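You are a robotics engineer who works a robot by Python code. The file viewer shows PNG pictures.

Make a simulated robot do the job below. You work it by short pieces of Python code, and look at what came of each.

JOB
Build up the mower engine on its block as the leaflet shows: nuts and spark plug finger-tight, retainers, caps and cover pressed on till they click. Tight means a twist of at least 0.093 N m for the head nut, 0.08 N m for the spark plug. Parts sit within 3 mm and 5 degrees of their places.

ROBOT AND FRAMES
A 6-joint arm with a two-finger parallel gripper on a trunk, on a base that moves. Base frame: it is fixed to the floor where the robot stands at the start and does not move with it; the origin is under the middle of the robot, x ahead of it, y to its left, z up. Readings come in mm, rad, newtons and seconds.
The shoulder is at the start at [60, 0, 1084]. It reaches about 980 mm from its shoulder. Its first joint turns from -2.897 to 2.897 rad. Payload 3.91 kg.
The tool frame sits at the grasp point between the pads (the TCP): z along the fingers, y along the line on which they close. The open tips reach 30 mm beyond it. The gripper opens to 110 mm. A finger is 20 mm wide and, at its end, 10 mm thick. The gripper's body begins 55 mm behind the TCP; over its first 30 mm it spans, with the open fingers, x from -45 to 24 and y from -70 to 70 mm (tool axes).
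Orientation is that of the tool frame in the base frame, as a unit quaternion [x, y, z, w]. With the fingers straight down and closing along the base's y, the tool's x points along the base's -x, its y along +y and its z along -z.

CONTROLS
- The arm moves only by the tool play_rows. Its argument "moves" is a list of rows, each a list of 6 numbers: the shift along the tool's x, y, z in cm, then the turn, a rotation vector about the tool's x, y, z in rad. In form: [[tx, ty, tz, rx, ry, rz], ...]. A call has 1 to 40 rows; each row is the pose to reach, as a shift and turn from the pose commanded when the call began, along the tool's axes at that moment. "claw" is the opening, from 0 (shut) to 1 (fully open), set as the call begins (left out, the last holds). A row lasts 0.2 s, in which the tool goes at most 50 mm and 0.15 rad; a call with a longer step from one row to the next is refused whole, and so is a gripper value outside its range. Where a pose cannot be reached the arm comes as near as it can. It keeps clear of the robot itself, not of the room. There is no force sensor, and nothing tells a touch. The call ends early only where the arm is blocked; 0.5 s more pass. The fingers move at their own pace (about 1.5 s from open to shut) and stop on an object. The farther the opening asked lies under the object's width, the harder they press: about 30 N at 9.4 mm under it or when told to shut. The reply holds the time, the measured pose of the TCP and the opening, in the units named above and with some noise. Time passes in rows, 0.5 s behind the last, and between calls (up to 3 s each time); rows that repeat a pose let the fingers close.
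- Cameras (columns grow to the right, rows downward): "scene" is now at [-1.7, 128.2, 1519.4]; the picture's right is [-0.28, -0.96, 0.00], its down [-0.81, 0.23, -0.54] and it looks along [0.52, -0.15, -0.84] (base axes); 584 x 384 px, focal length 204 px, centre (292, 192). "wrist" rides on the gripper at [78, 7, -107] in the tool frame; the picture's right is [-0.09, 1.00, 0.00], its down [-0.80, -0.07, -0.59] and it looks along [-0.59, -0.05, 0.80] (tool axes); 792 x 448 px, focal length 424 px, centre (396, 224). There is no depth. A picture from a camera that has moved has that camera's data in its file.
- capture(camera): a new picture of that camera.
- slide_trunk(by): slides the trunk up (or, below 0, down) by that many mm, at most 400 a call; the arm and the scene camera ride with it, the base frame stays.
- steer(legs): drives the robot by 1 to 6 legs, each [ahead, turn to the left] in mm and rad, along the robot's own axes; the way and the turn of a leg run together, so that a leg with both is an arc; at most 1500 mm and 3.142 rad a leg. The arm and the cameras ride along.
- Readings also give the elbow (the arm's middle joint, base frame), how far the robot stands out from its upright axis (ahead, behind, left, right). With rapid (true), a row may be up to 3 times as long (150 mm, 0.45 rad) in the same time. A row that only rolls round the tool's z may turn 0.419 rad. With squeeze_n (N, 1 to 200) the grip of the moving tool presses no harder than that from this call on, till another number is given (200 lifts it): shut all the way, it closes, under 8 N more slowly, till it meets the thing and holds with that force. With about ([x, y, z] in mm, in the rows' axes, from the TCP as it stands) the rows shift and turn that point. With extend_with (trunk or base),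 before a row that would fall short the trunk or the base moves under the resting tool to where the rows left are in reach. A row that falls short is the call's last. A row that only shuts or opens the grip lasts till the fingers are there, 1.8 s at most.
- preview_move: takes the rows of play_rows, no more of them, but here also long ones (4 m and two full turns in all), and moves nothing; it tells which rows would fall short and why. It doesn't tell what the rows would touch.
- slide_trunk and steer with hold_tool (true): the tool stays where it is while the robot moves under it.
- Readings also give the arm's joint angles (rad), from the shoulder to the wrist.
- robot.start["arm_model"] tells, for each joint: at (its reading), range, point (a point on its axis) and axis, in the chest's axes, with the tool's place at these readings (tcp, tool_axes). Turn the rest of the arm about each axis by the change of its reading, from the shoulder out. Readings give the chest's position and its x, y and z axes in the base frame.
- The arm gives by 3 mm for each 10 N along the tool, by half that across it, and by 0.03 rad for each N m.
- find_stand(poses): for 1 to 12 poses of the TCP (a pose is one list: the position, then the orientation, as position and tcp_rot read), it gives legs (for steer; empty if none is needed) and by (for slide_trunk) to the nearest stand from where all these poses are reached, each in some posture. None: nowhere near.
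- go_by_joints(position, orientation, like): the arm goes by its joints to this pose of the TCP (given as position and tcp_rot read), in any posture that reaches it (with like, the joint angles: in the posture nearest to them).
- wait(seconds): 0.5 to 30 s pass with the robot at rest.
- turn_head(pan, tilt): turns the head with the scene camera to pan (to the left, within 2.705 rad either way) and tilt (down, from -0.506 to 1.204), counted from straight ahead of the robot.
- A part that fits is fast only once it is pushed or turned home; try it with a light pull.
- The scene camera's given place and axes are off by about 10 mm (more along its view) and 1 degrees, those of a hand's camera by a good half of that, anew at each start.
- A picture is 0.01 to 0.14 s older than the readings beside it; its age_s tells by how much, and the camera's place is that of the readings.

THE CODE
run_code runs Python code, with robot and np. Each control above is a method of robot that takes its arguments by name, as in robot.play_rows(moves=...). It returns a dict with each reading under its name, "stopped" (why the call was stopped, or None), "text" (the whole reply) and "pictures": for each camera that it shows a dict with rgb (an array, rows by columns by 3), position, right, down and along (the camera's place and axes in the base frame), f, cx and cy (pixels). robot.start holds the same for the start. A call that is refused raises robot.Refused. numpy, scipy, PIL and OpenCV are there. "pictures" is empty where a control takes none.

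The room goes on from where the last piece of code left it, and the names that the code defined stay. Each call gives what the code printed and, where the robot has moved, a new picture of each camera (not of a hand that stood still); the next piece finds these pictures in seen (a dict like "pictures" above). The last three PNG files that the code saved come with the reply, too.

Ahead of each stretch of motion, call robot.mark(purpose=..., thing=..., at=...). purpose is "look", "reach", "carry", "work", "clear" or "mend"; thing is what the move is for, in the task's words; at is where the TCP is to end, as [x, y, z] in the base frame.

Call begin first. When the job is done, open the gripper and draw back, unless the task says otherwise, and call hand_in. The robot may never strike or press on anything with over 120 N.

Request:
begin()

```text
The code runs in /workdir/runs/start0.
time_s: 0.0
position: [213.4, -412.0, 1160.7]
tcp_rot: [0.0, 1.0, 0.0, 0.0]
width: 110.0
joint angles: [1.216, 0.117, 0.0, 1.859, 0.0, 1.166, -1.216]
elbow: [87.4, -76.5, 1478.3]
trunk travel left (down, up): [-509.0, 101.0]
robot x, y, heading: [0.9, -2.0, -0.002]
stands out: [262.0, 260.0, 263.0, 482.0]
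chest position: [0.3, -0.5, 1085.2]
chest axes: [[1.0, 0.0001, 0.0], [-0.0001, 1.0, 0.0], [0.0, 0.0, 1.0]]
head pan, tilt: [-0.283, 0.998]
at 0 s; pictures: scene, wrist
```

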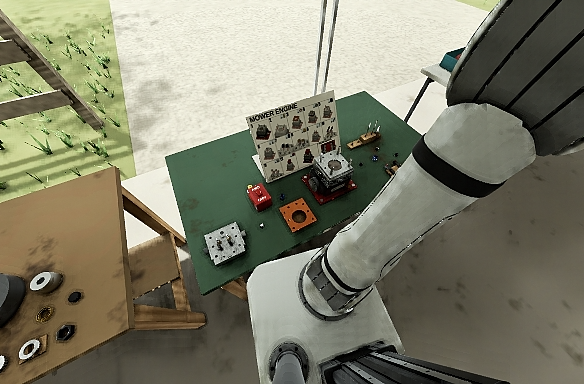

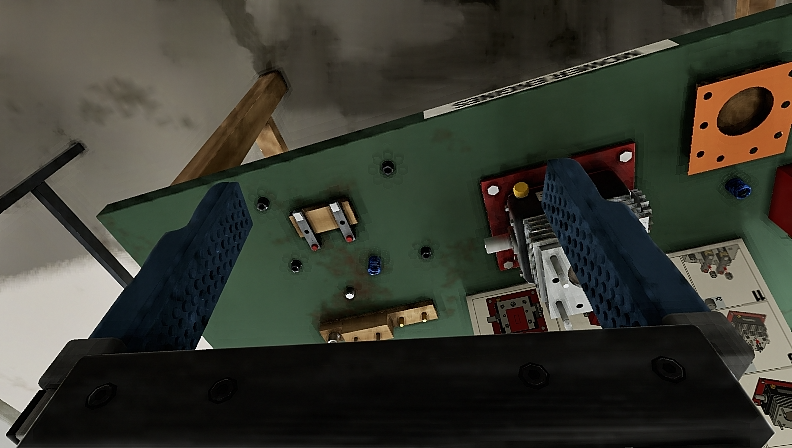

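```python
import json, cv2
from PIL import Image
print(robot.start.keys())
print(robot.start['text'])
print(robot.start['arm_model'])
for k,v in robot.start['pictures'].items():
    print(k,{a:b for a,b in v.items() if a!='rgb'})
def save(img,name,crop=None,s=1):
    im=Image.fromarray(img)
    if crop: im=im.crop(crop)
    im=im.resize((int(im.width*s),int(im.height*s)),Image.LANCZOS)
    im.save(name)
P=robot.start['pictures']
save(P['scene']['rgb'],'a.png',(190,70,430,290),5)
save(P['wrist']['rgb'],'b.png',None,2)
print([m for m in dir(robot) if not m.startswith('_')])
```

```text
dict_keys(['stopped', 'text', 'time_s', 'position', 'tcp_rot', 'width', 'joint angles', 'elbow', 'trunk travel left (down, up)', 'robot x, y, heading', 'stands out', 'chest position', 'chest axes', 'head pan, tilt', 'pictures', 'arm_model'])
time_s: 0.0
position: [213.4, -412.0, 1160.7]
tcp_rot: [0.0, 1.0, 0.0, 0.0]
width: 110.0
joint angles: [1.216, 0.117, 0.0, 1.859, 0.0, 1.166, -1.216]
elbow: [87.4, -76.5, 1478.3]
trunk travel left (down, up): [-509.0, 101.0]
robot x, y, heading: [0.9, -2.0, -0.002]
stands out: [262.0, 260.0, 263.0, 482.0]
chest position: [0.3, -0.5, 1085.2]
chest axes: [[1.0, 0.0001, 0.0], [-0.0001, 1.0, 0.0], [0.0, 0.0, 1.0]]
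head pan, tilt: [-0.283, 0.998]
{'at': [1.21649, 0.11676, 0.0, 1.85895, 0.0, 1.16588, -1.21649], 'range': [[-2.86234, 2.86234], [-1.46608, 2.05949], [0.0, 0.0], [0.03491, 2.56563], [-2.86234, 2.86234], [-2.00713, 2.00713], [-3.00197, 3.00197]], 'point': [[60.0, 0.0, -159.9], [60.0, 0.0, 0.1], [64.8, -13.1, 119.3], [89.2, -78.9, 393.0], [132.1, -194.9, 381.1], [212.4, -411.8, 282.0], [212.4, -411.8, 212.0]], 'axis': [[0.0, 0.0, -1.0], [0.9379, 0.347, 0.0], [0.0, 0.0, 0.0], [0.9379, 0.347, 0.0], [0.3189, -0.8621, -0.3939], [0.9379, 0.347, -0.0001], [0.0, -0.0001, -1.0]], 'slides': [False, False, False, False, False, False, False], 'tcp': [212.3, -411.8, 77.0], 'tool_axes': [[-1.0, 0.0, 0.0], [0.0, 1.0, -0.0001], [0.0, -0.0001, -1.0]]}
scene {'position': array([  -1.7,  128.2, 1519.4]), 'right': array([-0.2793, -0.9602,  0.    ]), 'down': array([-0.8074,  0.2349, -0.5412]), 'along': array([ 0.5197, -0.1512, -0.8409]), 'f': 204.5, 'cx': 292.0, 'cy': 192.0, 'age_s': 0.046}
wrist {'position': array([ 134.6, -405.7, 1267.4]), 'right': array([0.0887, 0.996 , 0.0011]), 'down': array([ 0.8012, -0.0721,  0.5941]), 'along': array([ 0.5917, -0.0517, -0.8044]), 'f': 423.6, 'cx': 396.0, 'cy': 224.0, 'age_s': 0.025}
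['Refused', 'start']
at 0 s; pictures: a.png, b.png
```

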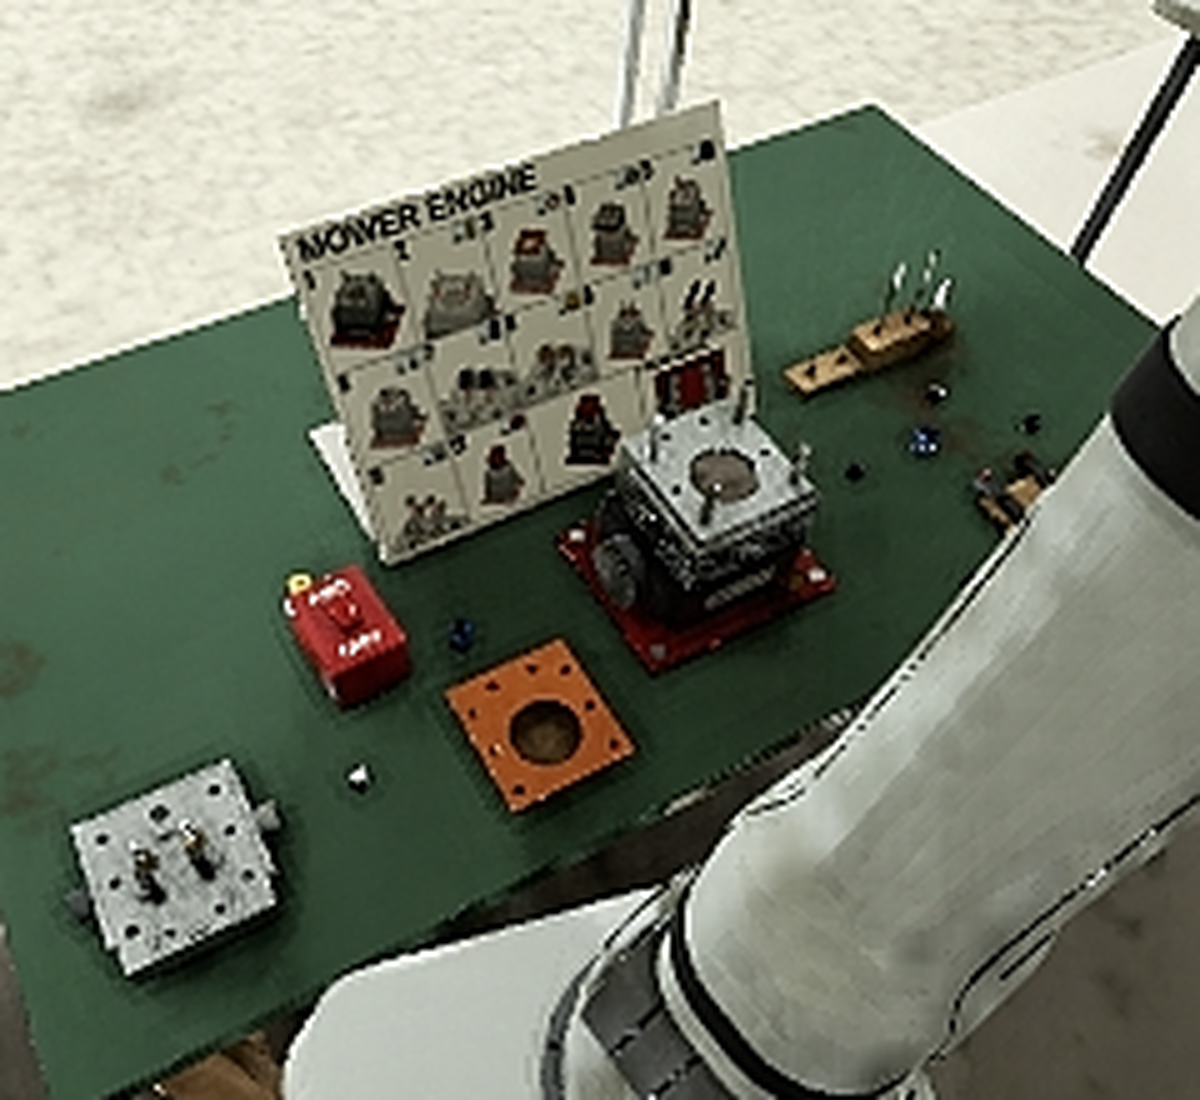

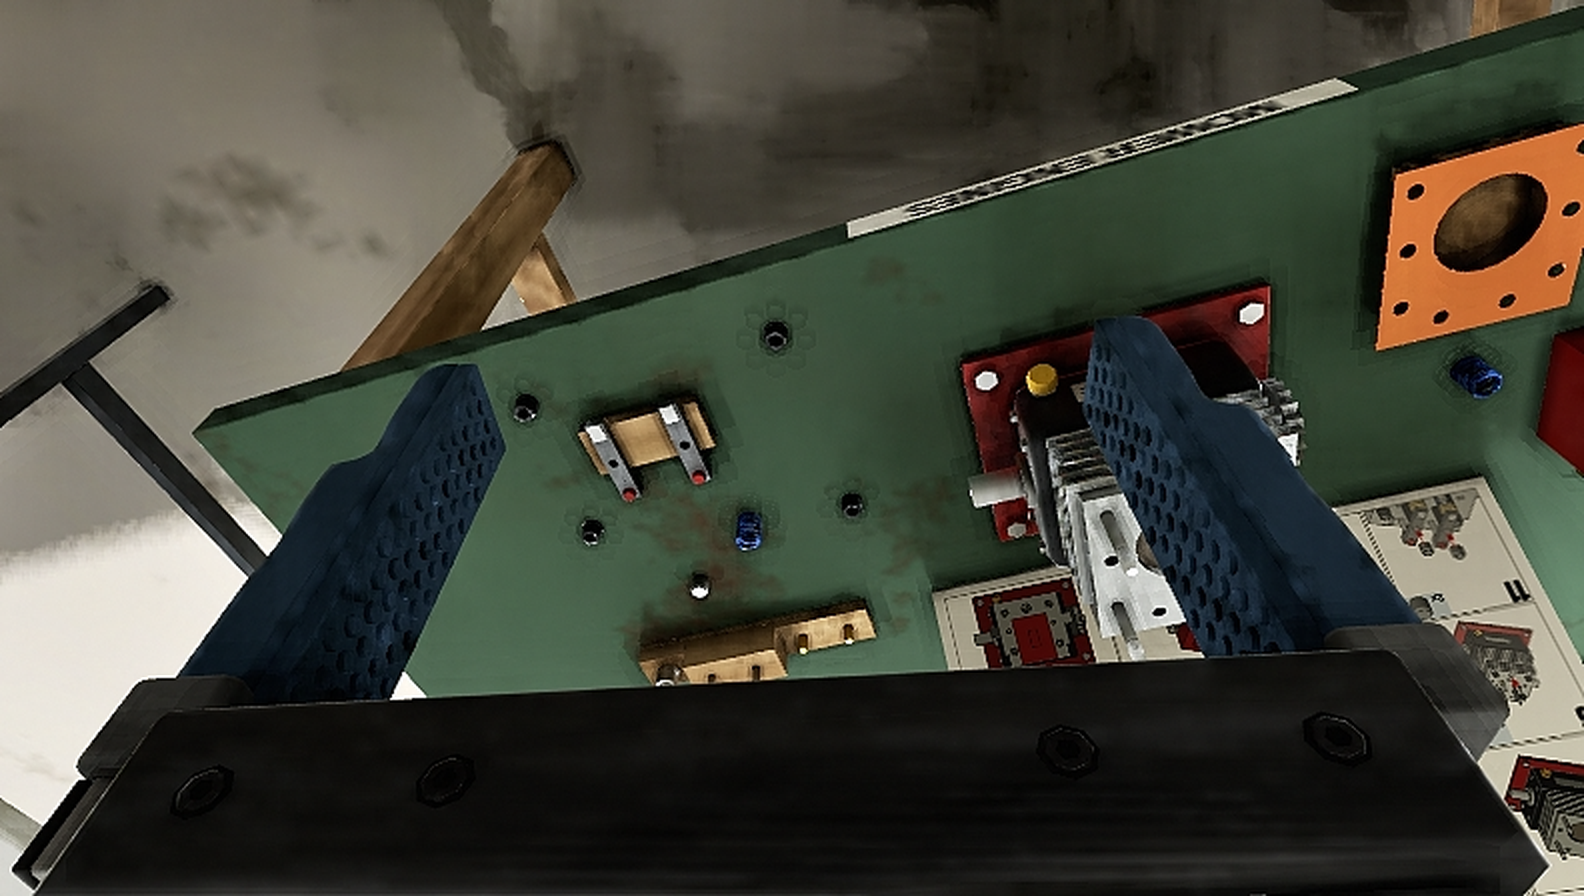

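```python
from scipy.spatial.transform import Rotation as R
np.set_printoptions(precision=2,suppress=True,linewidth=160)
def ray(p,u,v):
    d=p['along']+p['right']*(u-p['cx'])/p['f']+p['down']*(v-p['cy'])/p['f']
    return np.array(p['position'],float),d/np.linalg.norm(d)
def tri(obs):
    A=np.zeros((3,3));b=np.zeros(3)
    rs=[ray(*o) for o in obs]
    for o,d in rs:
        M=np.eye(3)-np.outer(d,d);A+=M;b+=M@o
    x=np.linalg.solve(A,b)
    return x,[round(float(np.linalg.norm(np.cross(x-o,d))),2) for o,d in rs]
def onz(p,u,v,z):
    o,d=ray(p,u,v);return o+d*(z-o[2])/d[2]
def proj(p,X):
    X=np.asarray(X,float)-p['position']
    z=X@p['along']
    return np.stack([p['cx']+p['f']*(X@p['right'])/z,p['cy']+p['f']*(X@p['down'])/z],-1)
S0,W0=P['scene'],P['wrist']
def s(X,Y):return (S0,190+X/5,70+Y/5)
def w(X,Y):return (W0,X/2,Y/2)
for n,a,b in [('gasket near',s(636,750),w(1395,170)),('gasket far',s(560,640),w(1376,350)),('bolt near R',s(817,575),w(986,381)),('bolt near L',s(657,652),w(1251,313)),('spring L',s(461,636),w(1476,378)),('spring R',s(925,441),w(748,531)),('nut',s(853,472),w(851,504)),('cap',s(935,393),w(699,586)),('nut2',s(1031,424),w(592,531)),('stud',s(743,385),w(1136,655)),('peg',s(812,368),w(849,641))]:
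    print(n,*tri([a,b]))
```

```text
gasket near [318.64 -67.82 767.3 ] [11.4, 11.4]
gasket far [437.78 -42.12 768.39] [14.56, 14.56]
bolt near R [ 448.9  -295.64  751.3 ] [15.51, 15.51]
bolt near L [ 410.9  -122.97  753.26] [14.57, 14.57]
spring L [470.1   38.08 762.06] [15.16, 15.16]
spring R [ 570.99 -476.71  751.87] [17.84, 17.84]
nut [ 561.2  -394.11  740.34] [16.83, 16.83]
cap [ 631.65 -524.7   748.27] [18.57, 18.57]
nut2 [ 570.25 -604.68  739.64] [18.11, 18.11]
stud [ 543.86 -231.49  920.74] [15.47, 15.47]
peg [ 682.57 -401.28  772.06] [20.03, 20.03]
at 0 s; pictures: none, as the robot has not moved
```

```python
for n,a,z in [('tab near L',(S0,202,295),745),('tab far L',(S0,165,156),745),('tab far R',(S0,364,91),745),('leaf bl',s(385,565),745),('leaf foot',s(308,432),745),('head',s(175,865),780),('cover',s(340,610),790),('cap L',s(358,778),750),('gasket',s(545,730),765),('plug',s(938,325),765),('peg2',s(842,355),760),('rock',s(1010,490),760),('block',s(722,475),880)]:
    print(n,onz(*a,z))
for n,a,z in [('tab near R',w(196,432),745),('edge',w(848,238),745),('edge2',w(1357,93),745),('leaf bR',w(935,592),745),('leaf bL',w(1480,478),745),('nutA',w(776,336),750),('nutB',w(526,408),750),('nutC',w(592,531),750),('nutD',w(851,504),750),('plug',w(668,672),765)]:
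    print(n,onz(*a,z))
for z in (900,950,1000):
    print(z,onz(*s(278,237),z),onz(*s(718,100),z))
c=robot.capture(camera='scene'); print(c.keys()); print(c['text'])
```

```text
tab near L [162.4  399.22 745.  ]
tab far L [865.82 547.54 745.  ]
tab far R [1105.52 -688.96  745.  ]
leaf bl [556.89  86.35 745.  ]
leaf foot [740.29 125.71 745.  ]
head [308.84 296.38 780.  ]
cover [489.37 135.52 790.  ]
cap L [352.92 153.13 750.  ]
gasket [344.78  -2.34 765.  ]
plug [ 684.68 -548.08  765.  ]
peg2 [ 676.42 -432.86  760.  ]
rock [ 465.12 -505.1   760.  ]
block [ 470.63 -188.65  880.  ]
tab near R [ 463.61 -886.27  745.  ]
edge [ 353.62 -388.13  745.  ]
edge2 [291.   -86.71 745.  ]
leaf bR [ 686.43 -328.32  745.  ]
leaf bL [596.67  98.08 745.  ]
nutA [ 418.28 -441.43  750.  ]
nutB [ 461.41 -629.99  750.  ]
nutC [ 584.63 -609.41  750.  ]
nutD [ 574.76 -396.98  750.  ]
plug [ 748.02 -573.72  765.  ]
900 [843.07 109.89 900.  ] [ 937.33 -374.83  900.  ]
950 [774.88 111.36 950.  ] [ 861.53 -334.22  950.  ]
1000 [ 706.69  112.84 1000.  ] [ 785.73 -293.62 1000.  ]
dict_keys(['stopped', 'text', 'taken', 'pictures'])
taken
at 0 s; pictures: none, as the robot has not moved
```

```python
for z in (400,600,800,900,925):
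    print(z,[onz(S0,u,v,z)[:2] for u,v in [(248,280),(260,263),(310,251),(375,282),(403,350),(262,383)]])
th=np.radians(13)
def down(yaw): # tool straight down, camera on the robot's side for yaw=table normal
    return (R.from_euler('z',yaw)*R.from_quat([0,1,0,0]))
q=down(th).as_quat().tolist()
poses=[[730,-570,800]+q,[730,-570,950]+q,[309,296,780]+q,[470,-200,1050]+q,[470,-200,900]+q,[461,-630,770]+q]
r=robot.find_stand(poses=poses);print(r['text'])
save(S0['rgb'],'a.png',(150,150,584,384),3)
```

```text
400 [array([240.53, 291.32]), array([306.31, 215.9 ]), array([292.65, -60.36]), array([  51.21, -325.68]), array([-229.05, -308.25]), array([-162.52,  302.01])]
600 [array([197.25, 262.18]), array([251.28, 200.23]), array([240.06, -26.67]), array([  41.76, -244.59]), array([-188.43, -230.27]), array([-133.79,  270.96])]
800 [array([153.97, 233.03]), array([196.25, 184.56]), array([187.47,   7.02]), array([  32.3, -163.5]), array([-147.81, -152.29]), array([-105.05,  239.9 ])]
900 [array([132.33, 218.46]), array([168.73, 176.73]), array([161.17,  23.87]), array([  27.58, -122.95]), array([-127.5, -113.3]), array([-90.69, 224.38])]
925 [array([126.92, 214.82]), array([161.86, 174.77]), array([154.6 ,  28.08]), array([  26.4 , -112.81]), array([-122.42, -103.56]), array([-87.09, 220.49])]
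legs: [[0.0, -1.326], [309.2, 0.0], [0.0, 1.326]]
by: 0.0
at 0 s; pictures: scene, wrist, a.png
```

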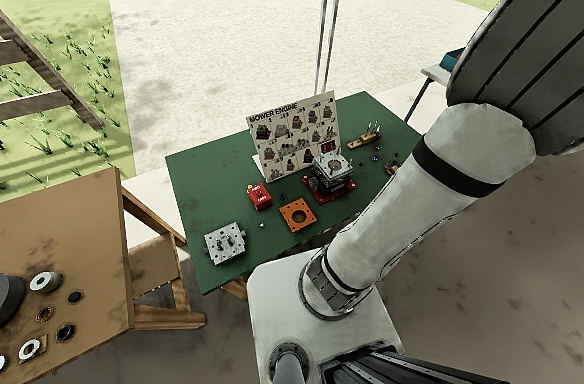

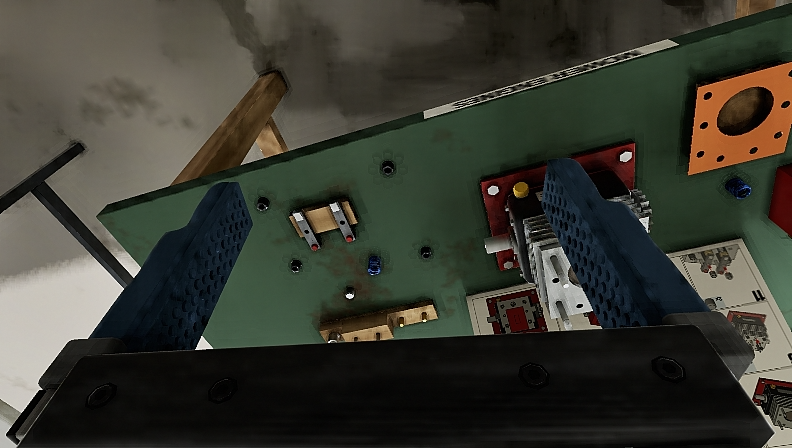

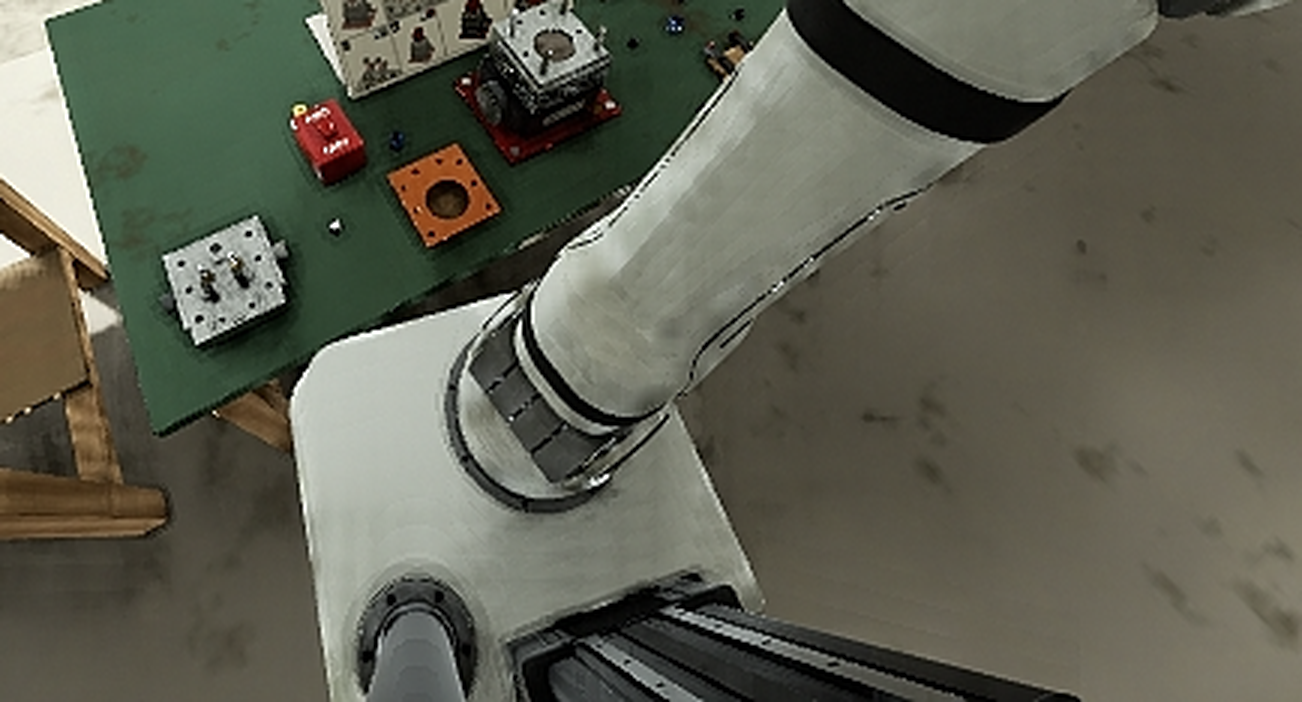

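```python
import pickle
LOG=[]
def keep(r,tag=''):
    LOG.append((tag,r)); return len(LOG)-1
keep(robot.start,'start')
robot.mark(purpose='reach',thing='engine block and parts',at=[365,-635,1160])
r=robot.steer(legs=[[-60,-1.344],[300,0],[50,1.571]])
keep(r,'stand');print(r['text'])
```

```text
time_s: 10.2
position: [348.0, -642.6, 1161.2]
tcp_rot: [-0.102, 0.995, -0.001, -0.001]
width: 110.0
joint angles: [1.215, 0.115, 0.0, 1.861, -0.003, 1.164, -1.215]
elbow: [160.5, -341.1, 1478.2]
trunk travel left (down, up): [-509.0, 101.0]
robot x, y, heading: [55.9, -281.5, 0.205]
stands out: [263.0, 260.0, 263.0, 482.0]
chest position: [58.2, -284.0, 1083.5]
chest axes: [[0.9794, 0.2022, 0.0002], [-0.2022, 0.9794, 0.0001], [-0.0002, -0.0001, 1.0]]
head pan, tilt: [-0.283, 0.998]
at 10 s; pictures: scene, wrist
```

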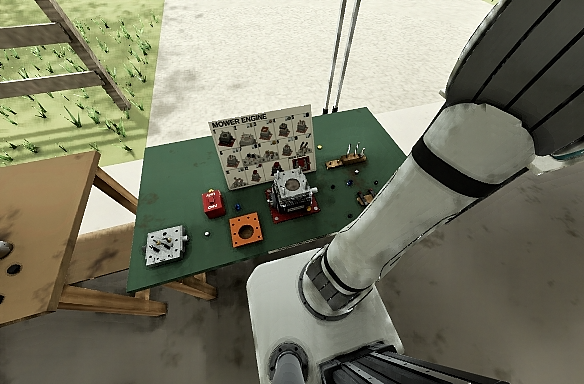

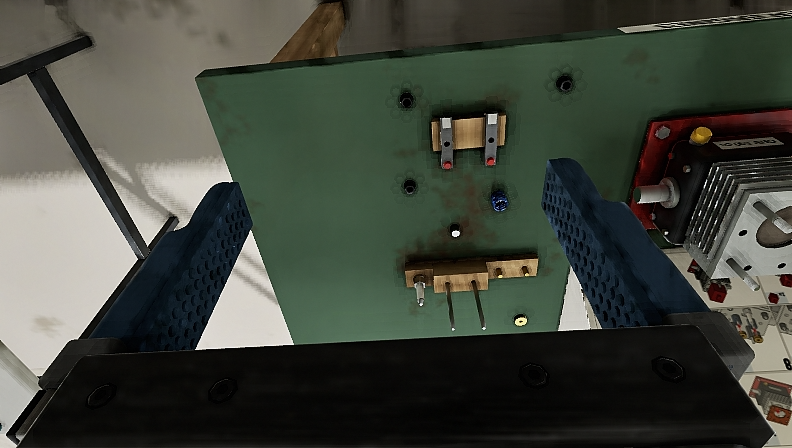

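```python
np.set_printoptions(precision=4,suppress=True,linewidth=160)
for i in range(5):
    c=robot.capture(camera='wrist');p=c['pictures']['wrist'];print(p['position'],p['right'],p['down'],p['along'],p['age_s'])
W1=p;S1=seen['scene']
np.set_printoptions(precision=2,suppress=True,linewidth=160)
save(S1['rgb'],'a.png',(130,95,400,280),5)
save(W1['rgb'],'b.png',(380,50,792,340),3.5)
for n,a,b in [('nutA',w(776,336),(W1,565,84)),('nutB',w(526,408),(W1,407,100)),('nutC',w(592,531),(W1,409,186)),('cap',w(699,586),(W1,455.5,233)),('spring',w(748,531),(W1,500,202)),('rock',w(628,495),(W1,447,165.5)),('corner',w(196,432),(W1,195,77)),('bolt',w(986,381),(W1,663,132))]:
    print(n,*tri([a,b]))
```

```text
[ 271.4 -652.1 1268. ] [-0.1155  0.9933 -0.0022] [0.7993 0.0942 0.5934] [ 0.5896  0.0669 -0.8049] 0.04
[ 271.4 -652.1 1268. ] [-0.1155  0.9933 -0.0022] [0.7993 0.0942 0.5934] [ 0.5896  0.0669 -0.8049] 0.04
[ 271.4 -652.1 1268. ] [-0.1155  0.9933 -0.0022] [0.7993 0.0942 0.5934] [ 0.5896  0.0669 -0.8049] 0.04
[ 271.4 -652.1 1268. ] [-0.1155  0.9933 -0.0022] [0.7993 0.0942 0.5934] [ 0.5896  0.0669 -0.8049] 0.04
[ 271.4 -652.1 1268. ] [-0.1155  0.9933 -0.0022] [0.7993 0.0942 0.5934] [ 0.5896  0.0669 -0.8049] 0.04
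nutA [ 408.12 -439.21  771.83] [1.77, 1.77]
nutB [ 448.6  -619.79  772.55] [1.39, 1.39]
nutC [ 568.33 -601.1   770.42] [1.22, 1.22]
cap [ 633.26 -524.75  776.68] [3.53, 3.53]
spring [ 569.5  -476.54  783.59] [2.73, 2.73]
rock [ 520.81 -559.36  788.72] [1.93, 1.93]
corner [ 455.41 -872.66  759.42] [0.93, 0.93]
bolt [ 450.31 -300.82  778.78] [0.68, 0.68]
at 10 s; pictures: a.png, b.png
```

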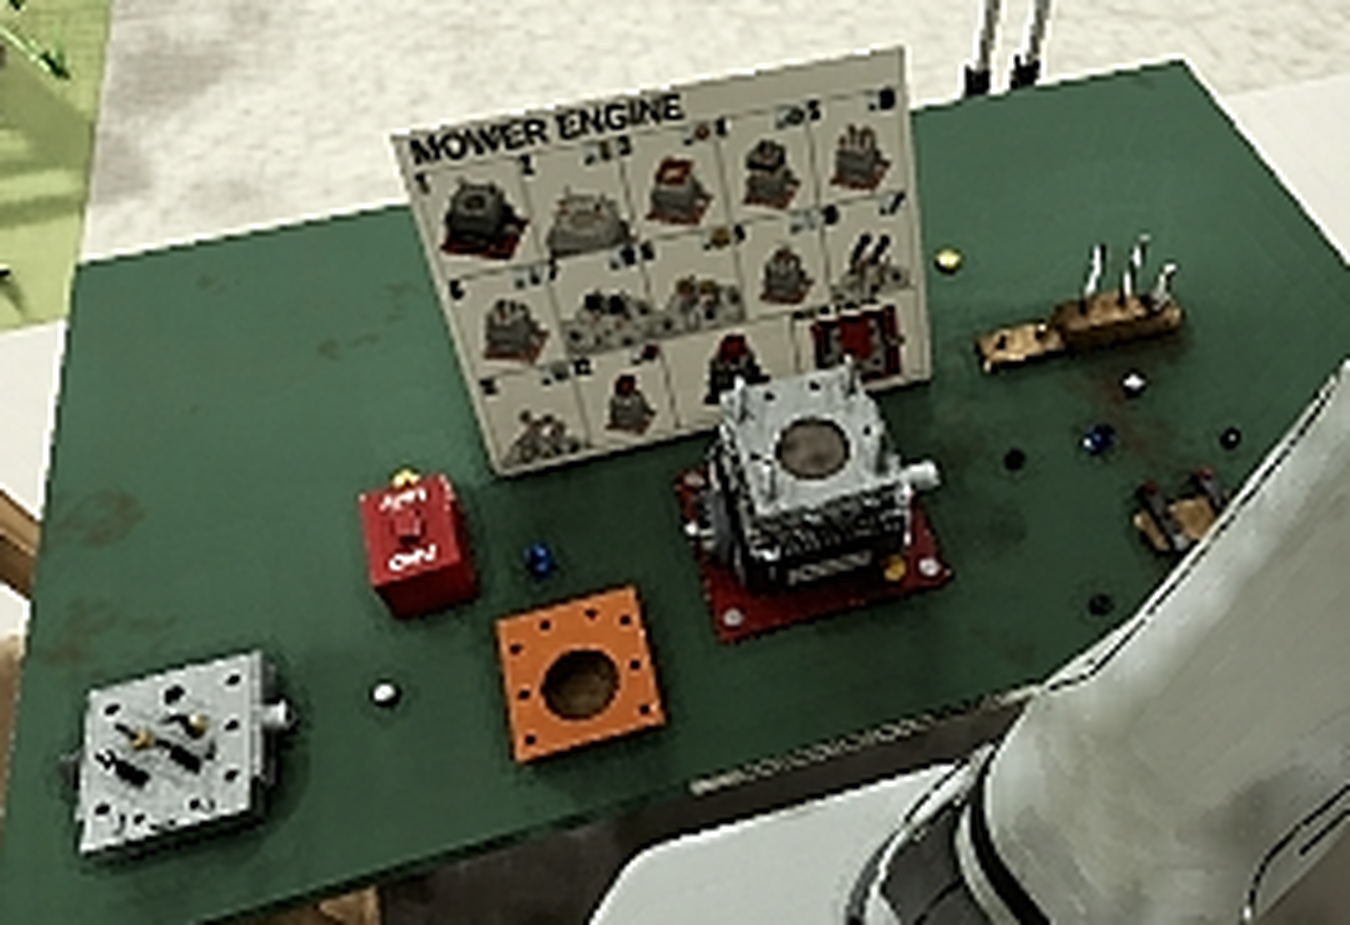

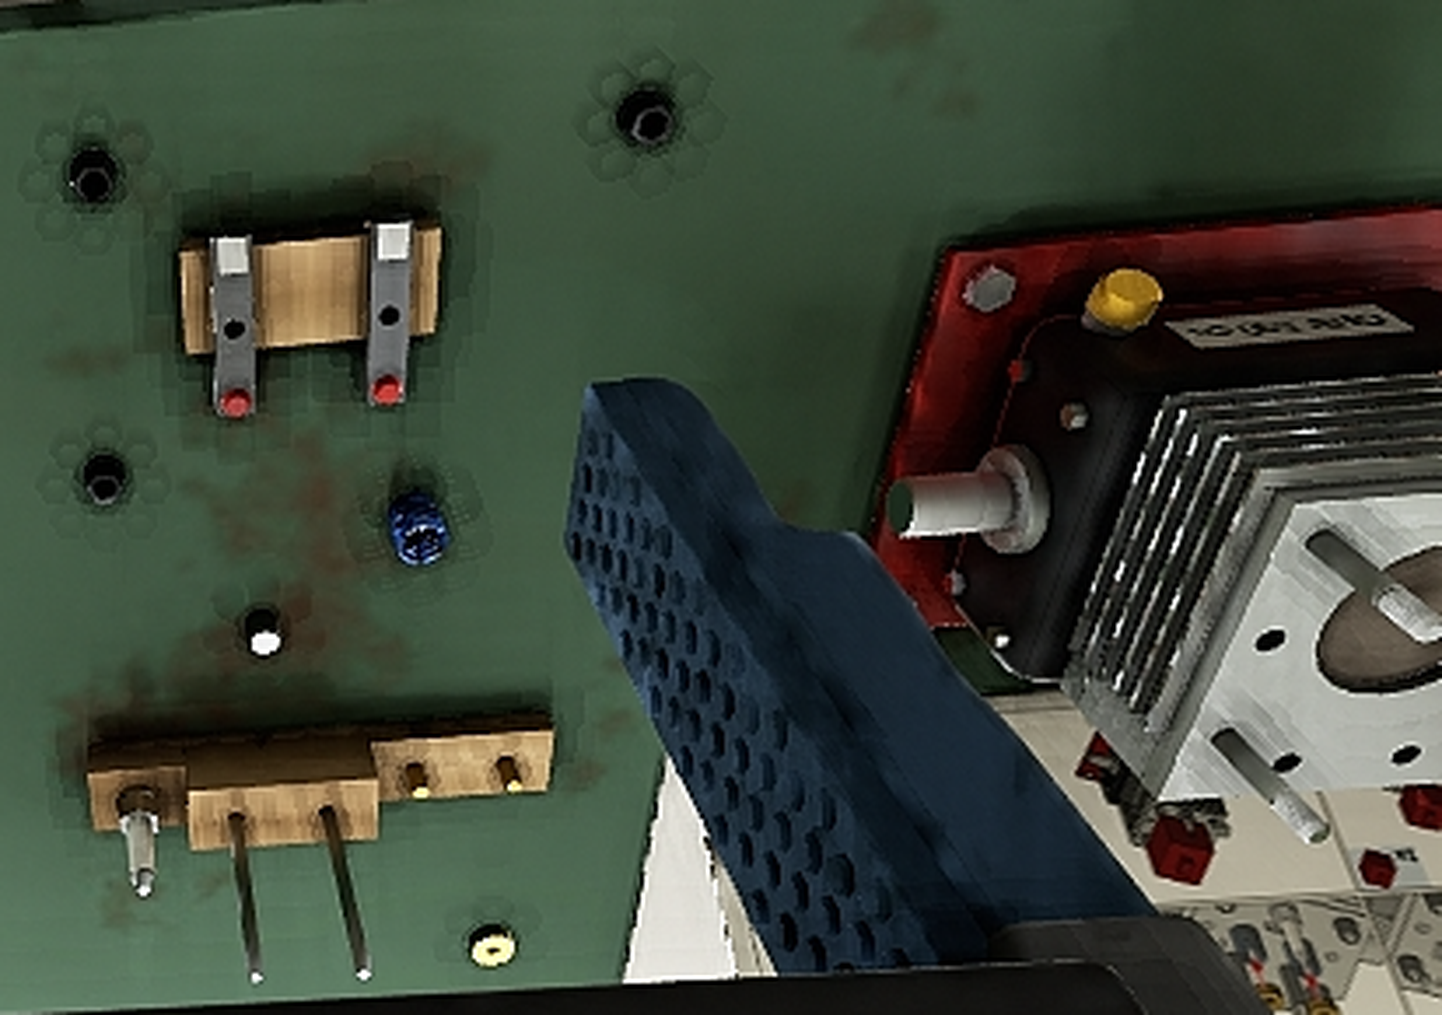

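```python
from scipy.spatial.transform import Slerp
TH=np.radians(13.0)
RT=R.from_euler('z',TH)
def B(p): return RT.apply(np.asarray(p,float))      # table -> base
def T(p): return RT.inv().apply(np.asarray(p,float)) # base -> table
def ori(yaw=0,tilt=0,roll=0):
    # yaw (deg, ccw from table normal), tilt (deg, fingers swing away from the camera side)
    return RT*R.from_euler('z',yaw,degrees=True)*R.from_euler('y',-tilt,degrees=True)*R.from_euler('x',roll,degrees=True)*R.from_quat([0,1,0,0])
def meas(r): return np.array(r['position'],float),R.from_quat(r['tcp_rot'])
CMD=list(meas(r)); LAST=r
def path(wps,v=40,wv=0.12,ease=True,start=None):
    p0,R0=start or CMD
    ps=[p0]+[np.asarray(a,float) for a,b in wps];Rs=[R0]+[b for a,b in wps]
    d=[]
    for i in range(len(wps)):
        rv=(Rs[i].inv()*Rs[i+1]).as_rotvec()
        d.append(max(np.linalg.norm(ps[i+1]-ps[i])/v,np.linalg.norm(rv)/wv,1e-6))
    c=np.r_[0,np.cumsum(d)];L=c[-1]
    if ease and L>2:
        n=int(np.ceil(L+1.5));sp=np.ones(n);sp[0]=.5;sp[-1]=.3;sp[-2]=.7
    else:
        n=max(1,int(np.ceil(L-1e-6)));sp=np.ones(n)
    ss=np.cumsum(sp)/sp.sum()*L
    out=[]
    for s_ in ss:
        i=min(max(np.searchsorted(c,s_)-1,0),len(wps)-1);f=min(1,(s_-c[i])/d[i])
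        out.append((ps[i]+f*(ps[i+1]-ps[i]),Rs[i]*R.from_rotvec(f*(Rs[i].inv()*Rs[i+1]).as_rotvec())))
    return out
def torows(poses):
    p0,R0=CMD
    return [(R0.inv().apply(p-p0)/10).tolist()+(R0.inv()*Q).as_rotvec().tolist() for p,Q in poses]
def play(poses,tag='',quiet=False,**kw):
    global LAST
    r=robot.play_rows(moves=torows(poses),**kw)
    CMD[0],CMD[1]=poses[-1]
    LAST=r;i=keep(r,tag);r['cmd']=tuple(CMD)
    p,Q=meas(r)
    if not quiet or r['stopped']:
        print(f"[{i}] {tag} t={r['time_s']} T={T(p)} err={T(p-CMD[0])} rerr={T((Q*CMD[1].inv()).as_rotvec())*1000} w={r['width']} q={r['joint angles']} stop={r['stopped']}")
    if r['stopped']: print(r['text'])
    return r
def go(wps,tag='',v=40,wv=0.12,hold=0,**kw):
    ps=path([(B(a),b) for a,b in wps],v,wv)
    ps=ps+[ps[-1]]*hold
    return play(ps,tag,**kw)
def prev(wps):
    print(robot.preview_move(moves=torows([(B(a),b) for a,b in wps]))['text'])
def mark(pu,th_,at): robot.mark(purpose=pu,thing=th_,at=[float(x) for x in B(at)])
def wp(i): return LOG[i][1]['pictures']['wrist']
print(T(CMD[0]))
for a in [(385,130),(395,135)]: pass
print(T(onz(S1,130+500/5,95+472/5,760)),T(onz(S1,130+930/5,95+380/5,760)))
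print(T(tri([s(278,237),(S1,130+390/5,95+135/5)])[0]),T(tri([s(718,100),(S1,130+903/5,95+45/5)])[0]))
print(T(tri([s(385,565),(S1,130+500/5,95+472/5)])[0]))
prev([((505,-380,1030),ori(0,25))])
```

```text
[ 194.53 -704.41 1161.2 ]
[556.2 -49.4 760. ] [ 538.11 -452.31  760.  ]
[ 714.94  -49.18 1000.81] [ 707.34 -468.84  996.48]
[575.36 -44.93 730.03]
every row is in reach
at 10 s; pictures: scene, wrist
```

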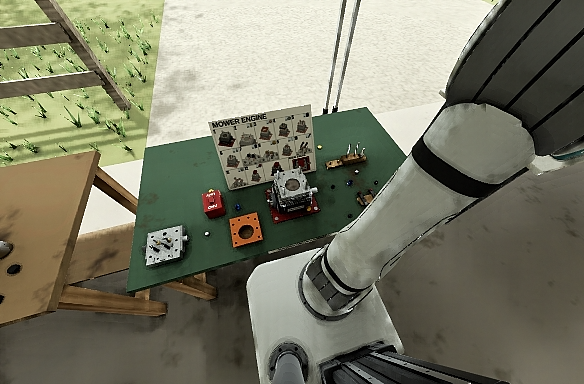

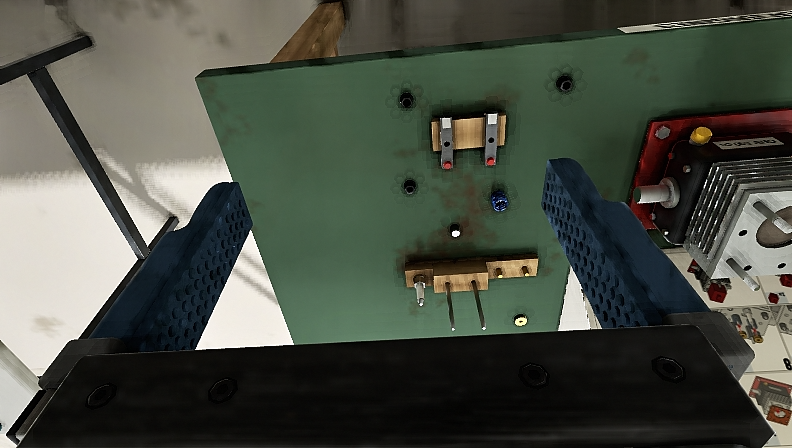

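```python
mark('look','leaflet',(530,-365,1010))
r=go([((400,-450,1110),ori(0,12)),((530,-365,1010),ori(0,20))],'leafR',v=45)
def up(i,name,crop=None,s=2):
    img=wp(i)['rgb'] if isinstance(i,int) else i['rgb']
    im=Image.fromarray(img)
    if crop: im=im.crop(crop)
    im=im.resize((int(im.width*s),int(im.height*s)),Image.LANCZOS).rotate(180)
    im.save(name)
up(len(LOG)-1,'a.png',(0,0,792,360),2.4)
```

```text
[2] leafR t=13.1 T=[ 531.8  -366.01 1009.7 ] err=[ 1.8  -1.01 -0.3 ] rerr=[ 1.67  1.05 -4.84] w=110.0 q=[0.159, 0.276, 0.0, 2.154, 0.166, 0.372, -0.323] stop=None
Traceback (most recent call last):
  File "code8", line 10, in <module>
    up(len(LOG)-1,'a.png',(0,0,792,360),2.4)
    ~~^^^^^^^^^^^^^^^^^^^^^^^^^^^^^^^^^^^^^^
  File "code8", line 5, in up
    img=wp(i)['rgb'] if isinstance(i,int) else i['rgb']
        ~~^^^
  File "code7", line 50, in wp
    def wp(i): return LOG[i][1]['pictures']['wrist']
                      ~~~~~~~~~~~~~~~~~~~~~^^^^^^^^^
KeyError: 'wrist'
at 13 s; pictures: scene, wrist
```

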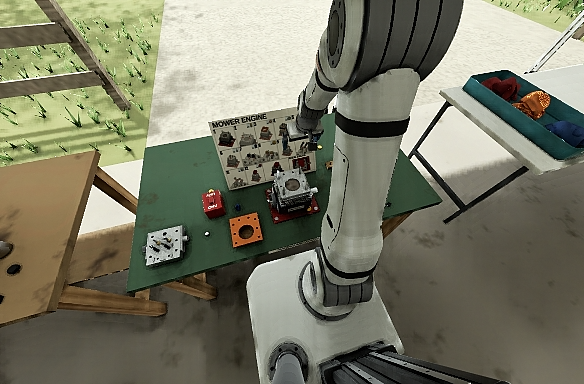

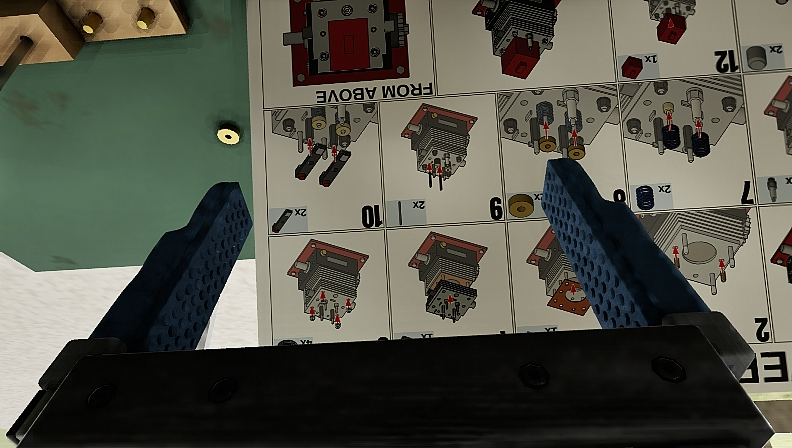

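```python
def snap(r=None):
    p=robot.capture(camera='wrist')['pictures']['wrist']
    (r or LAST)['pictures']['wrist']=p
    return p
LOG[1][1]['pictures']['wrist']=W1
snap()
_play=play
def play(poses,tag='',quiet=False,**kw):
    r=_play(poses,tag,quiet,**kw);snap(r);return r
up(2,'a.png',(250,0,520,180),5.5)
up(2,'b.png',(490,0,792,230),5)
up(2,'c.png',(250,160,620,350),4.5)
```

```text
at 13 s; pictures: a.png, b.png, c.png
```

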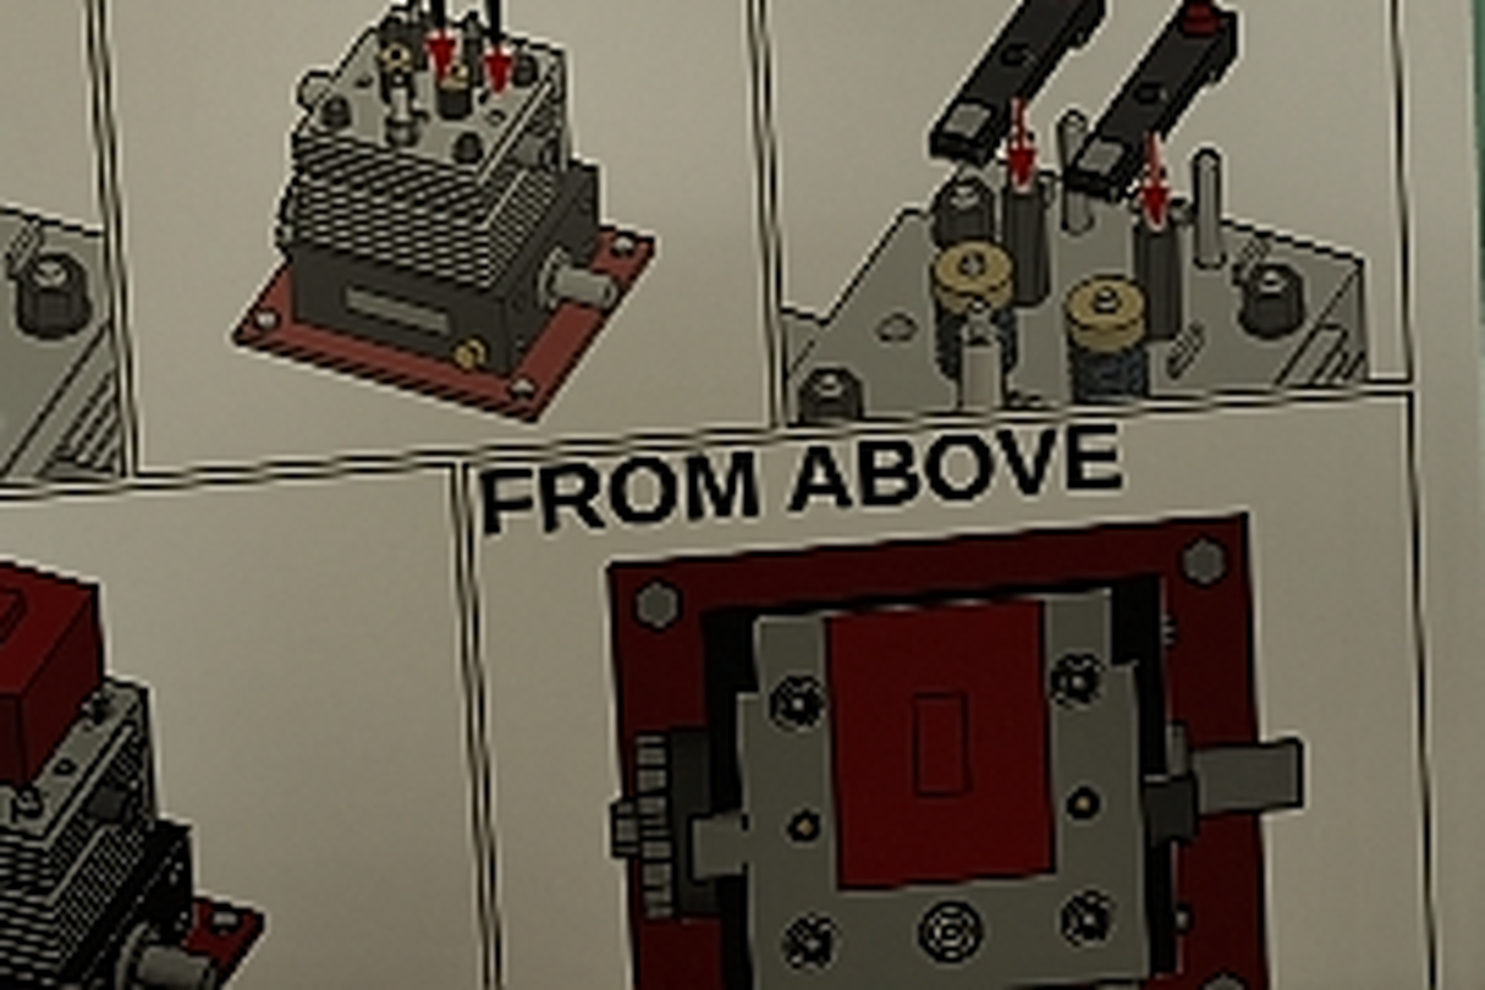

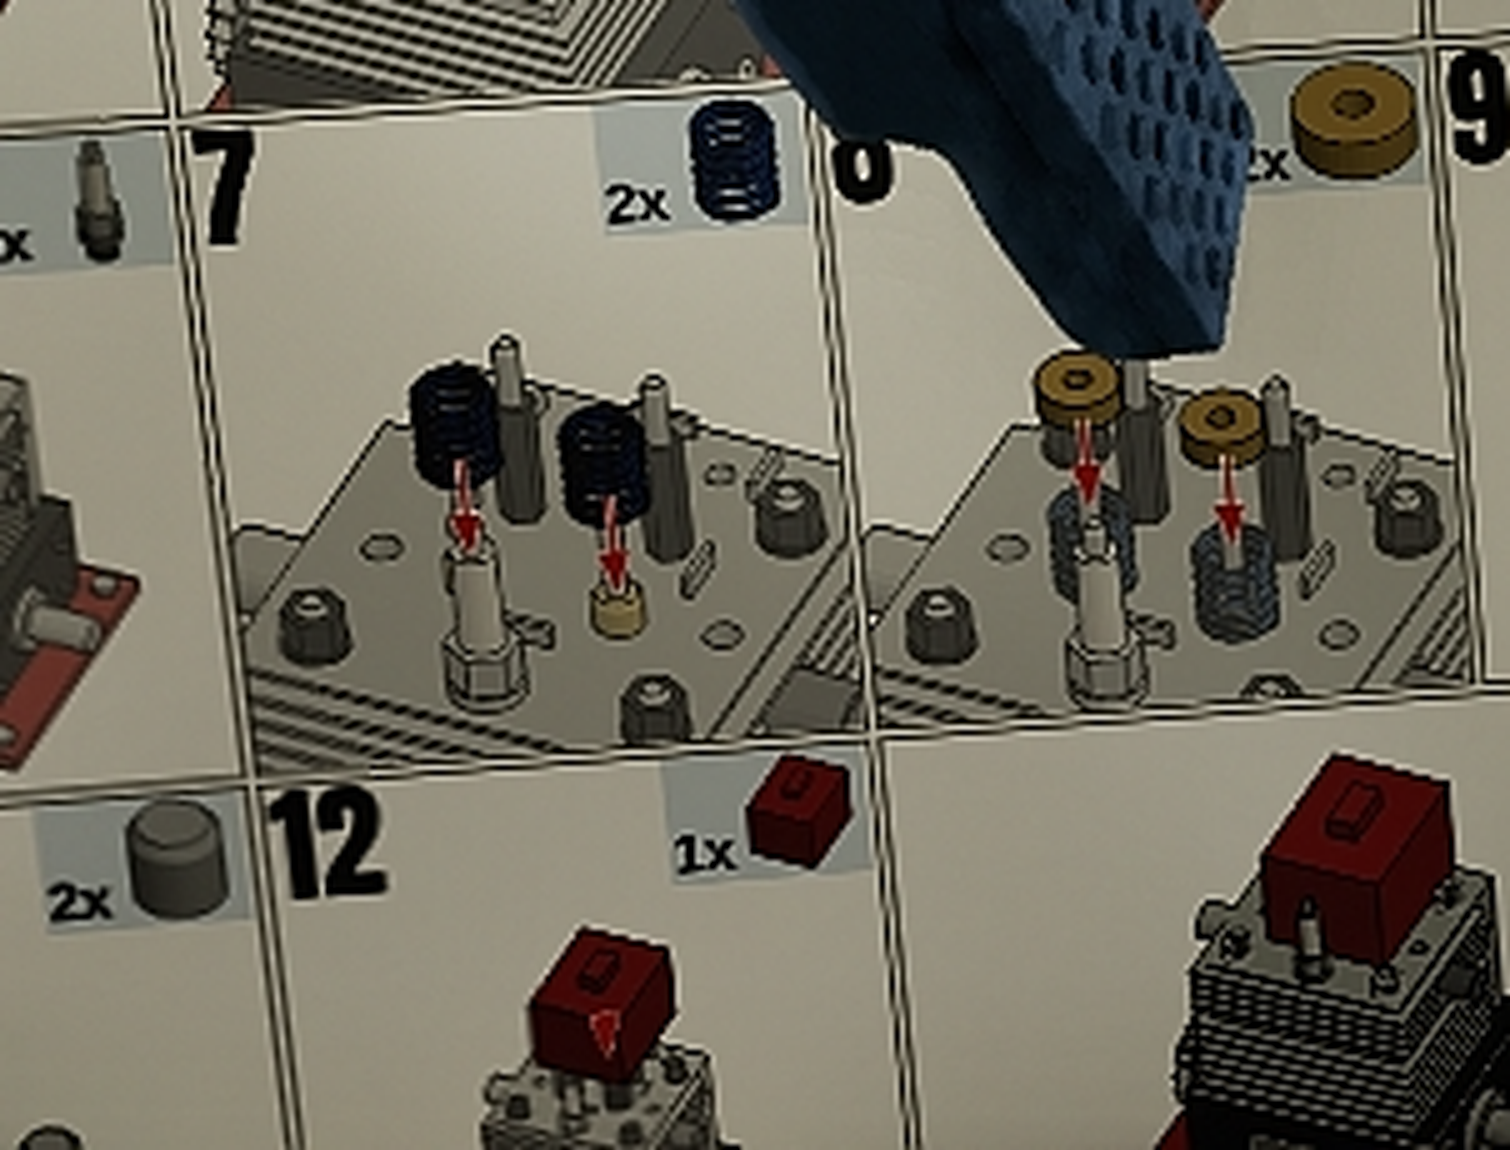

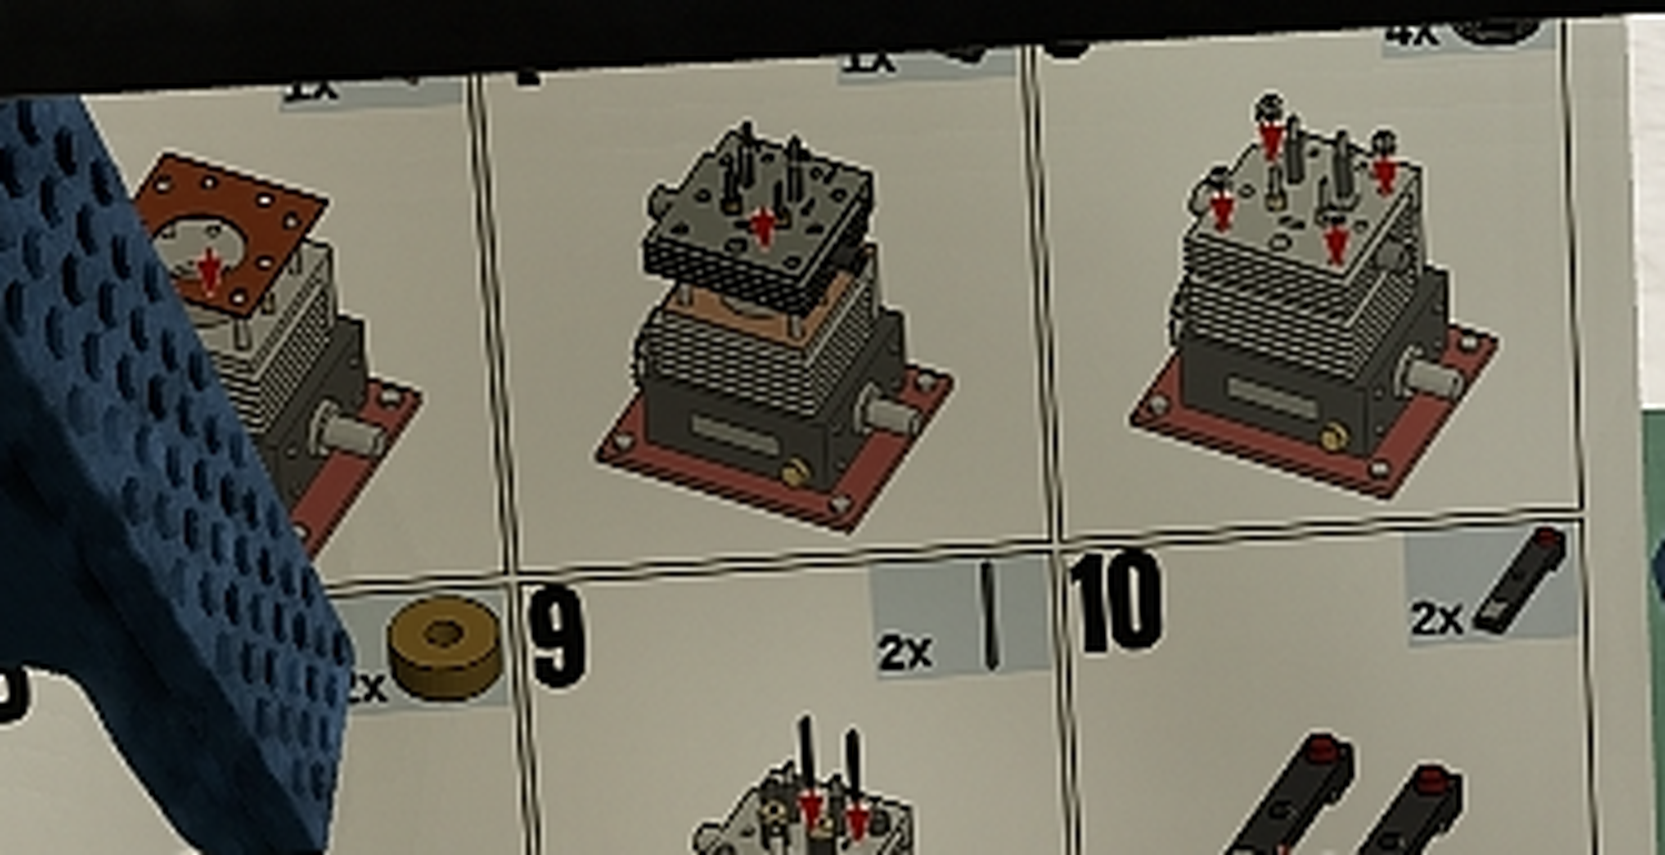

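```python
mark('look','leaflet',(545,-150,1000))
r=go([((545,-150,1000),ori(0,16))],'leafL',v=45)
up(3,'a.png',(220,0,580,180),4.5)
up(3,'b.png',(220,160,580,350),4.5)
```

```text
[3] leafL t=14.9 T=[ 545.64 -149.99 1000.  ] err=[0.64 0.01 0.  ] rerr=[-1.79 -5.19 -2.48] w=110.0 q=[-0.337, 0.37, 0.0, 2.028, -0.195, 0.482, 0.478] stop=None
at 15 s; pictures: scene, wrist, a.png, b.png
```

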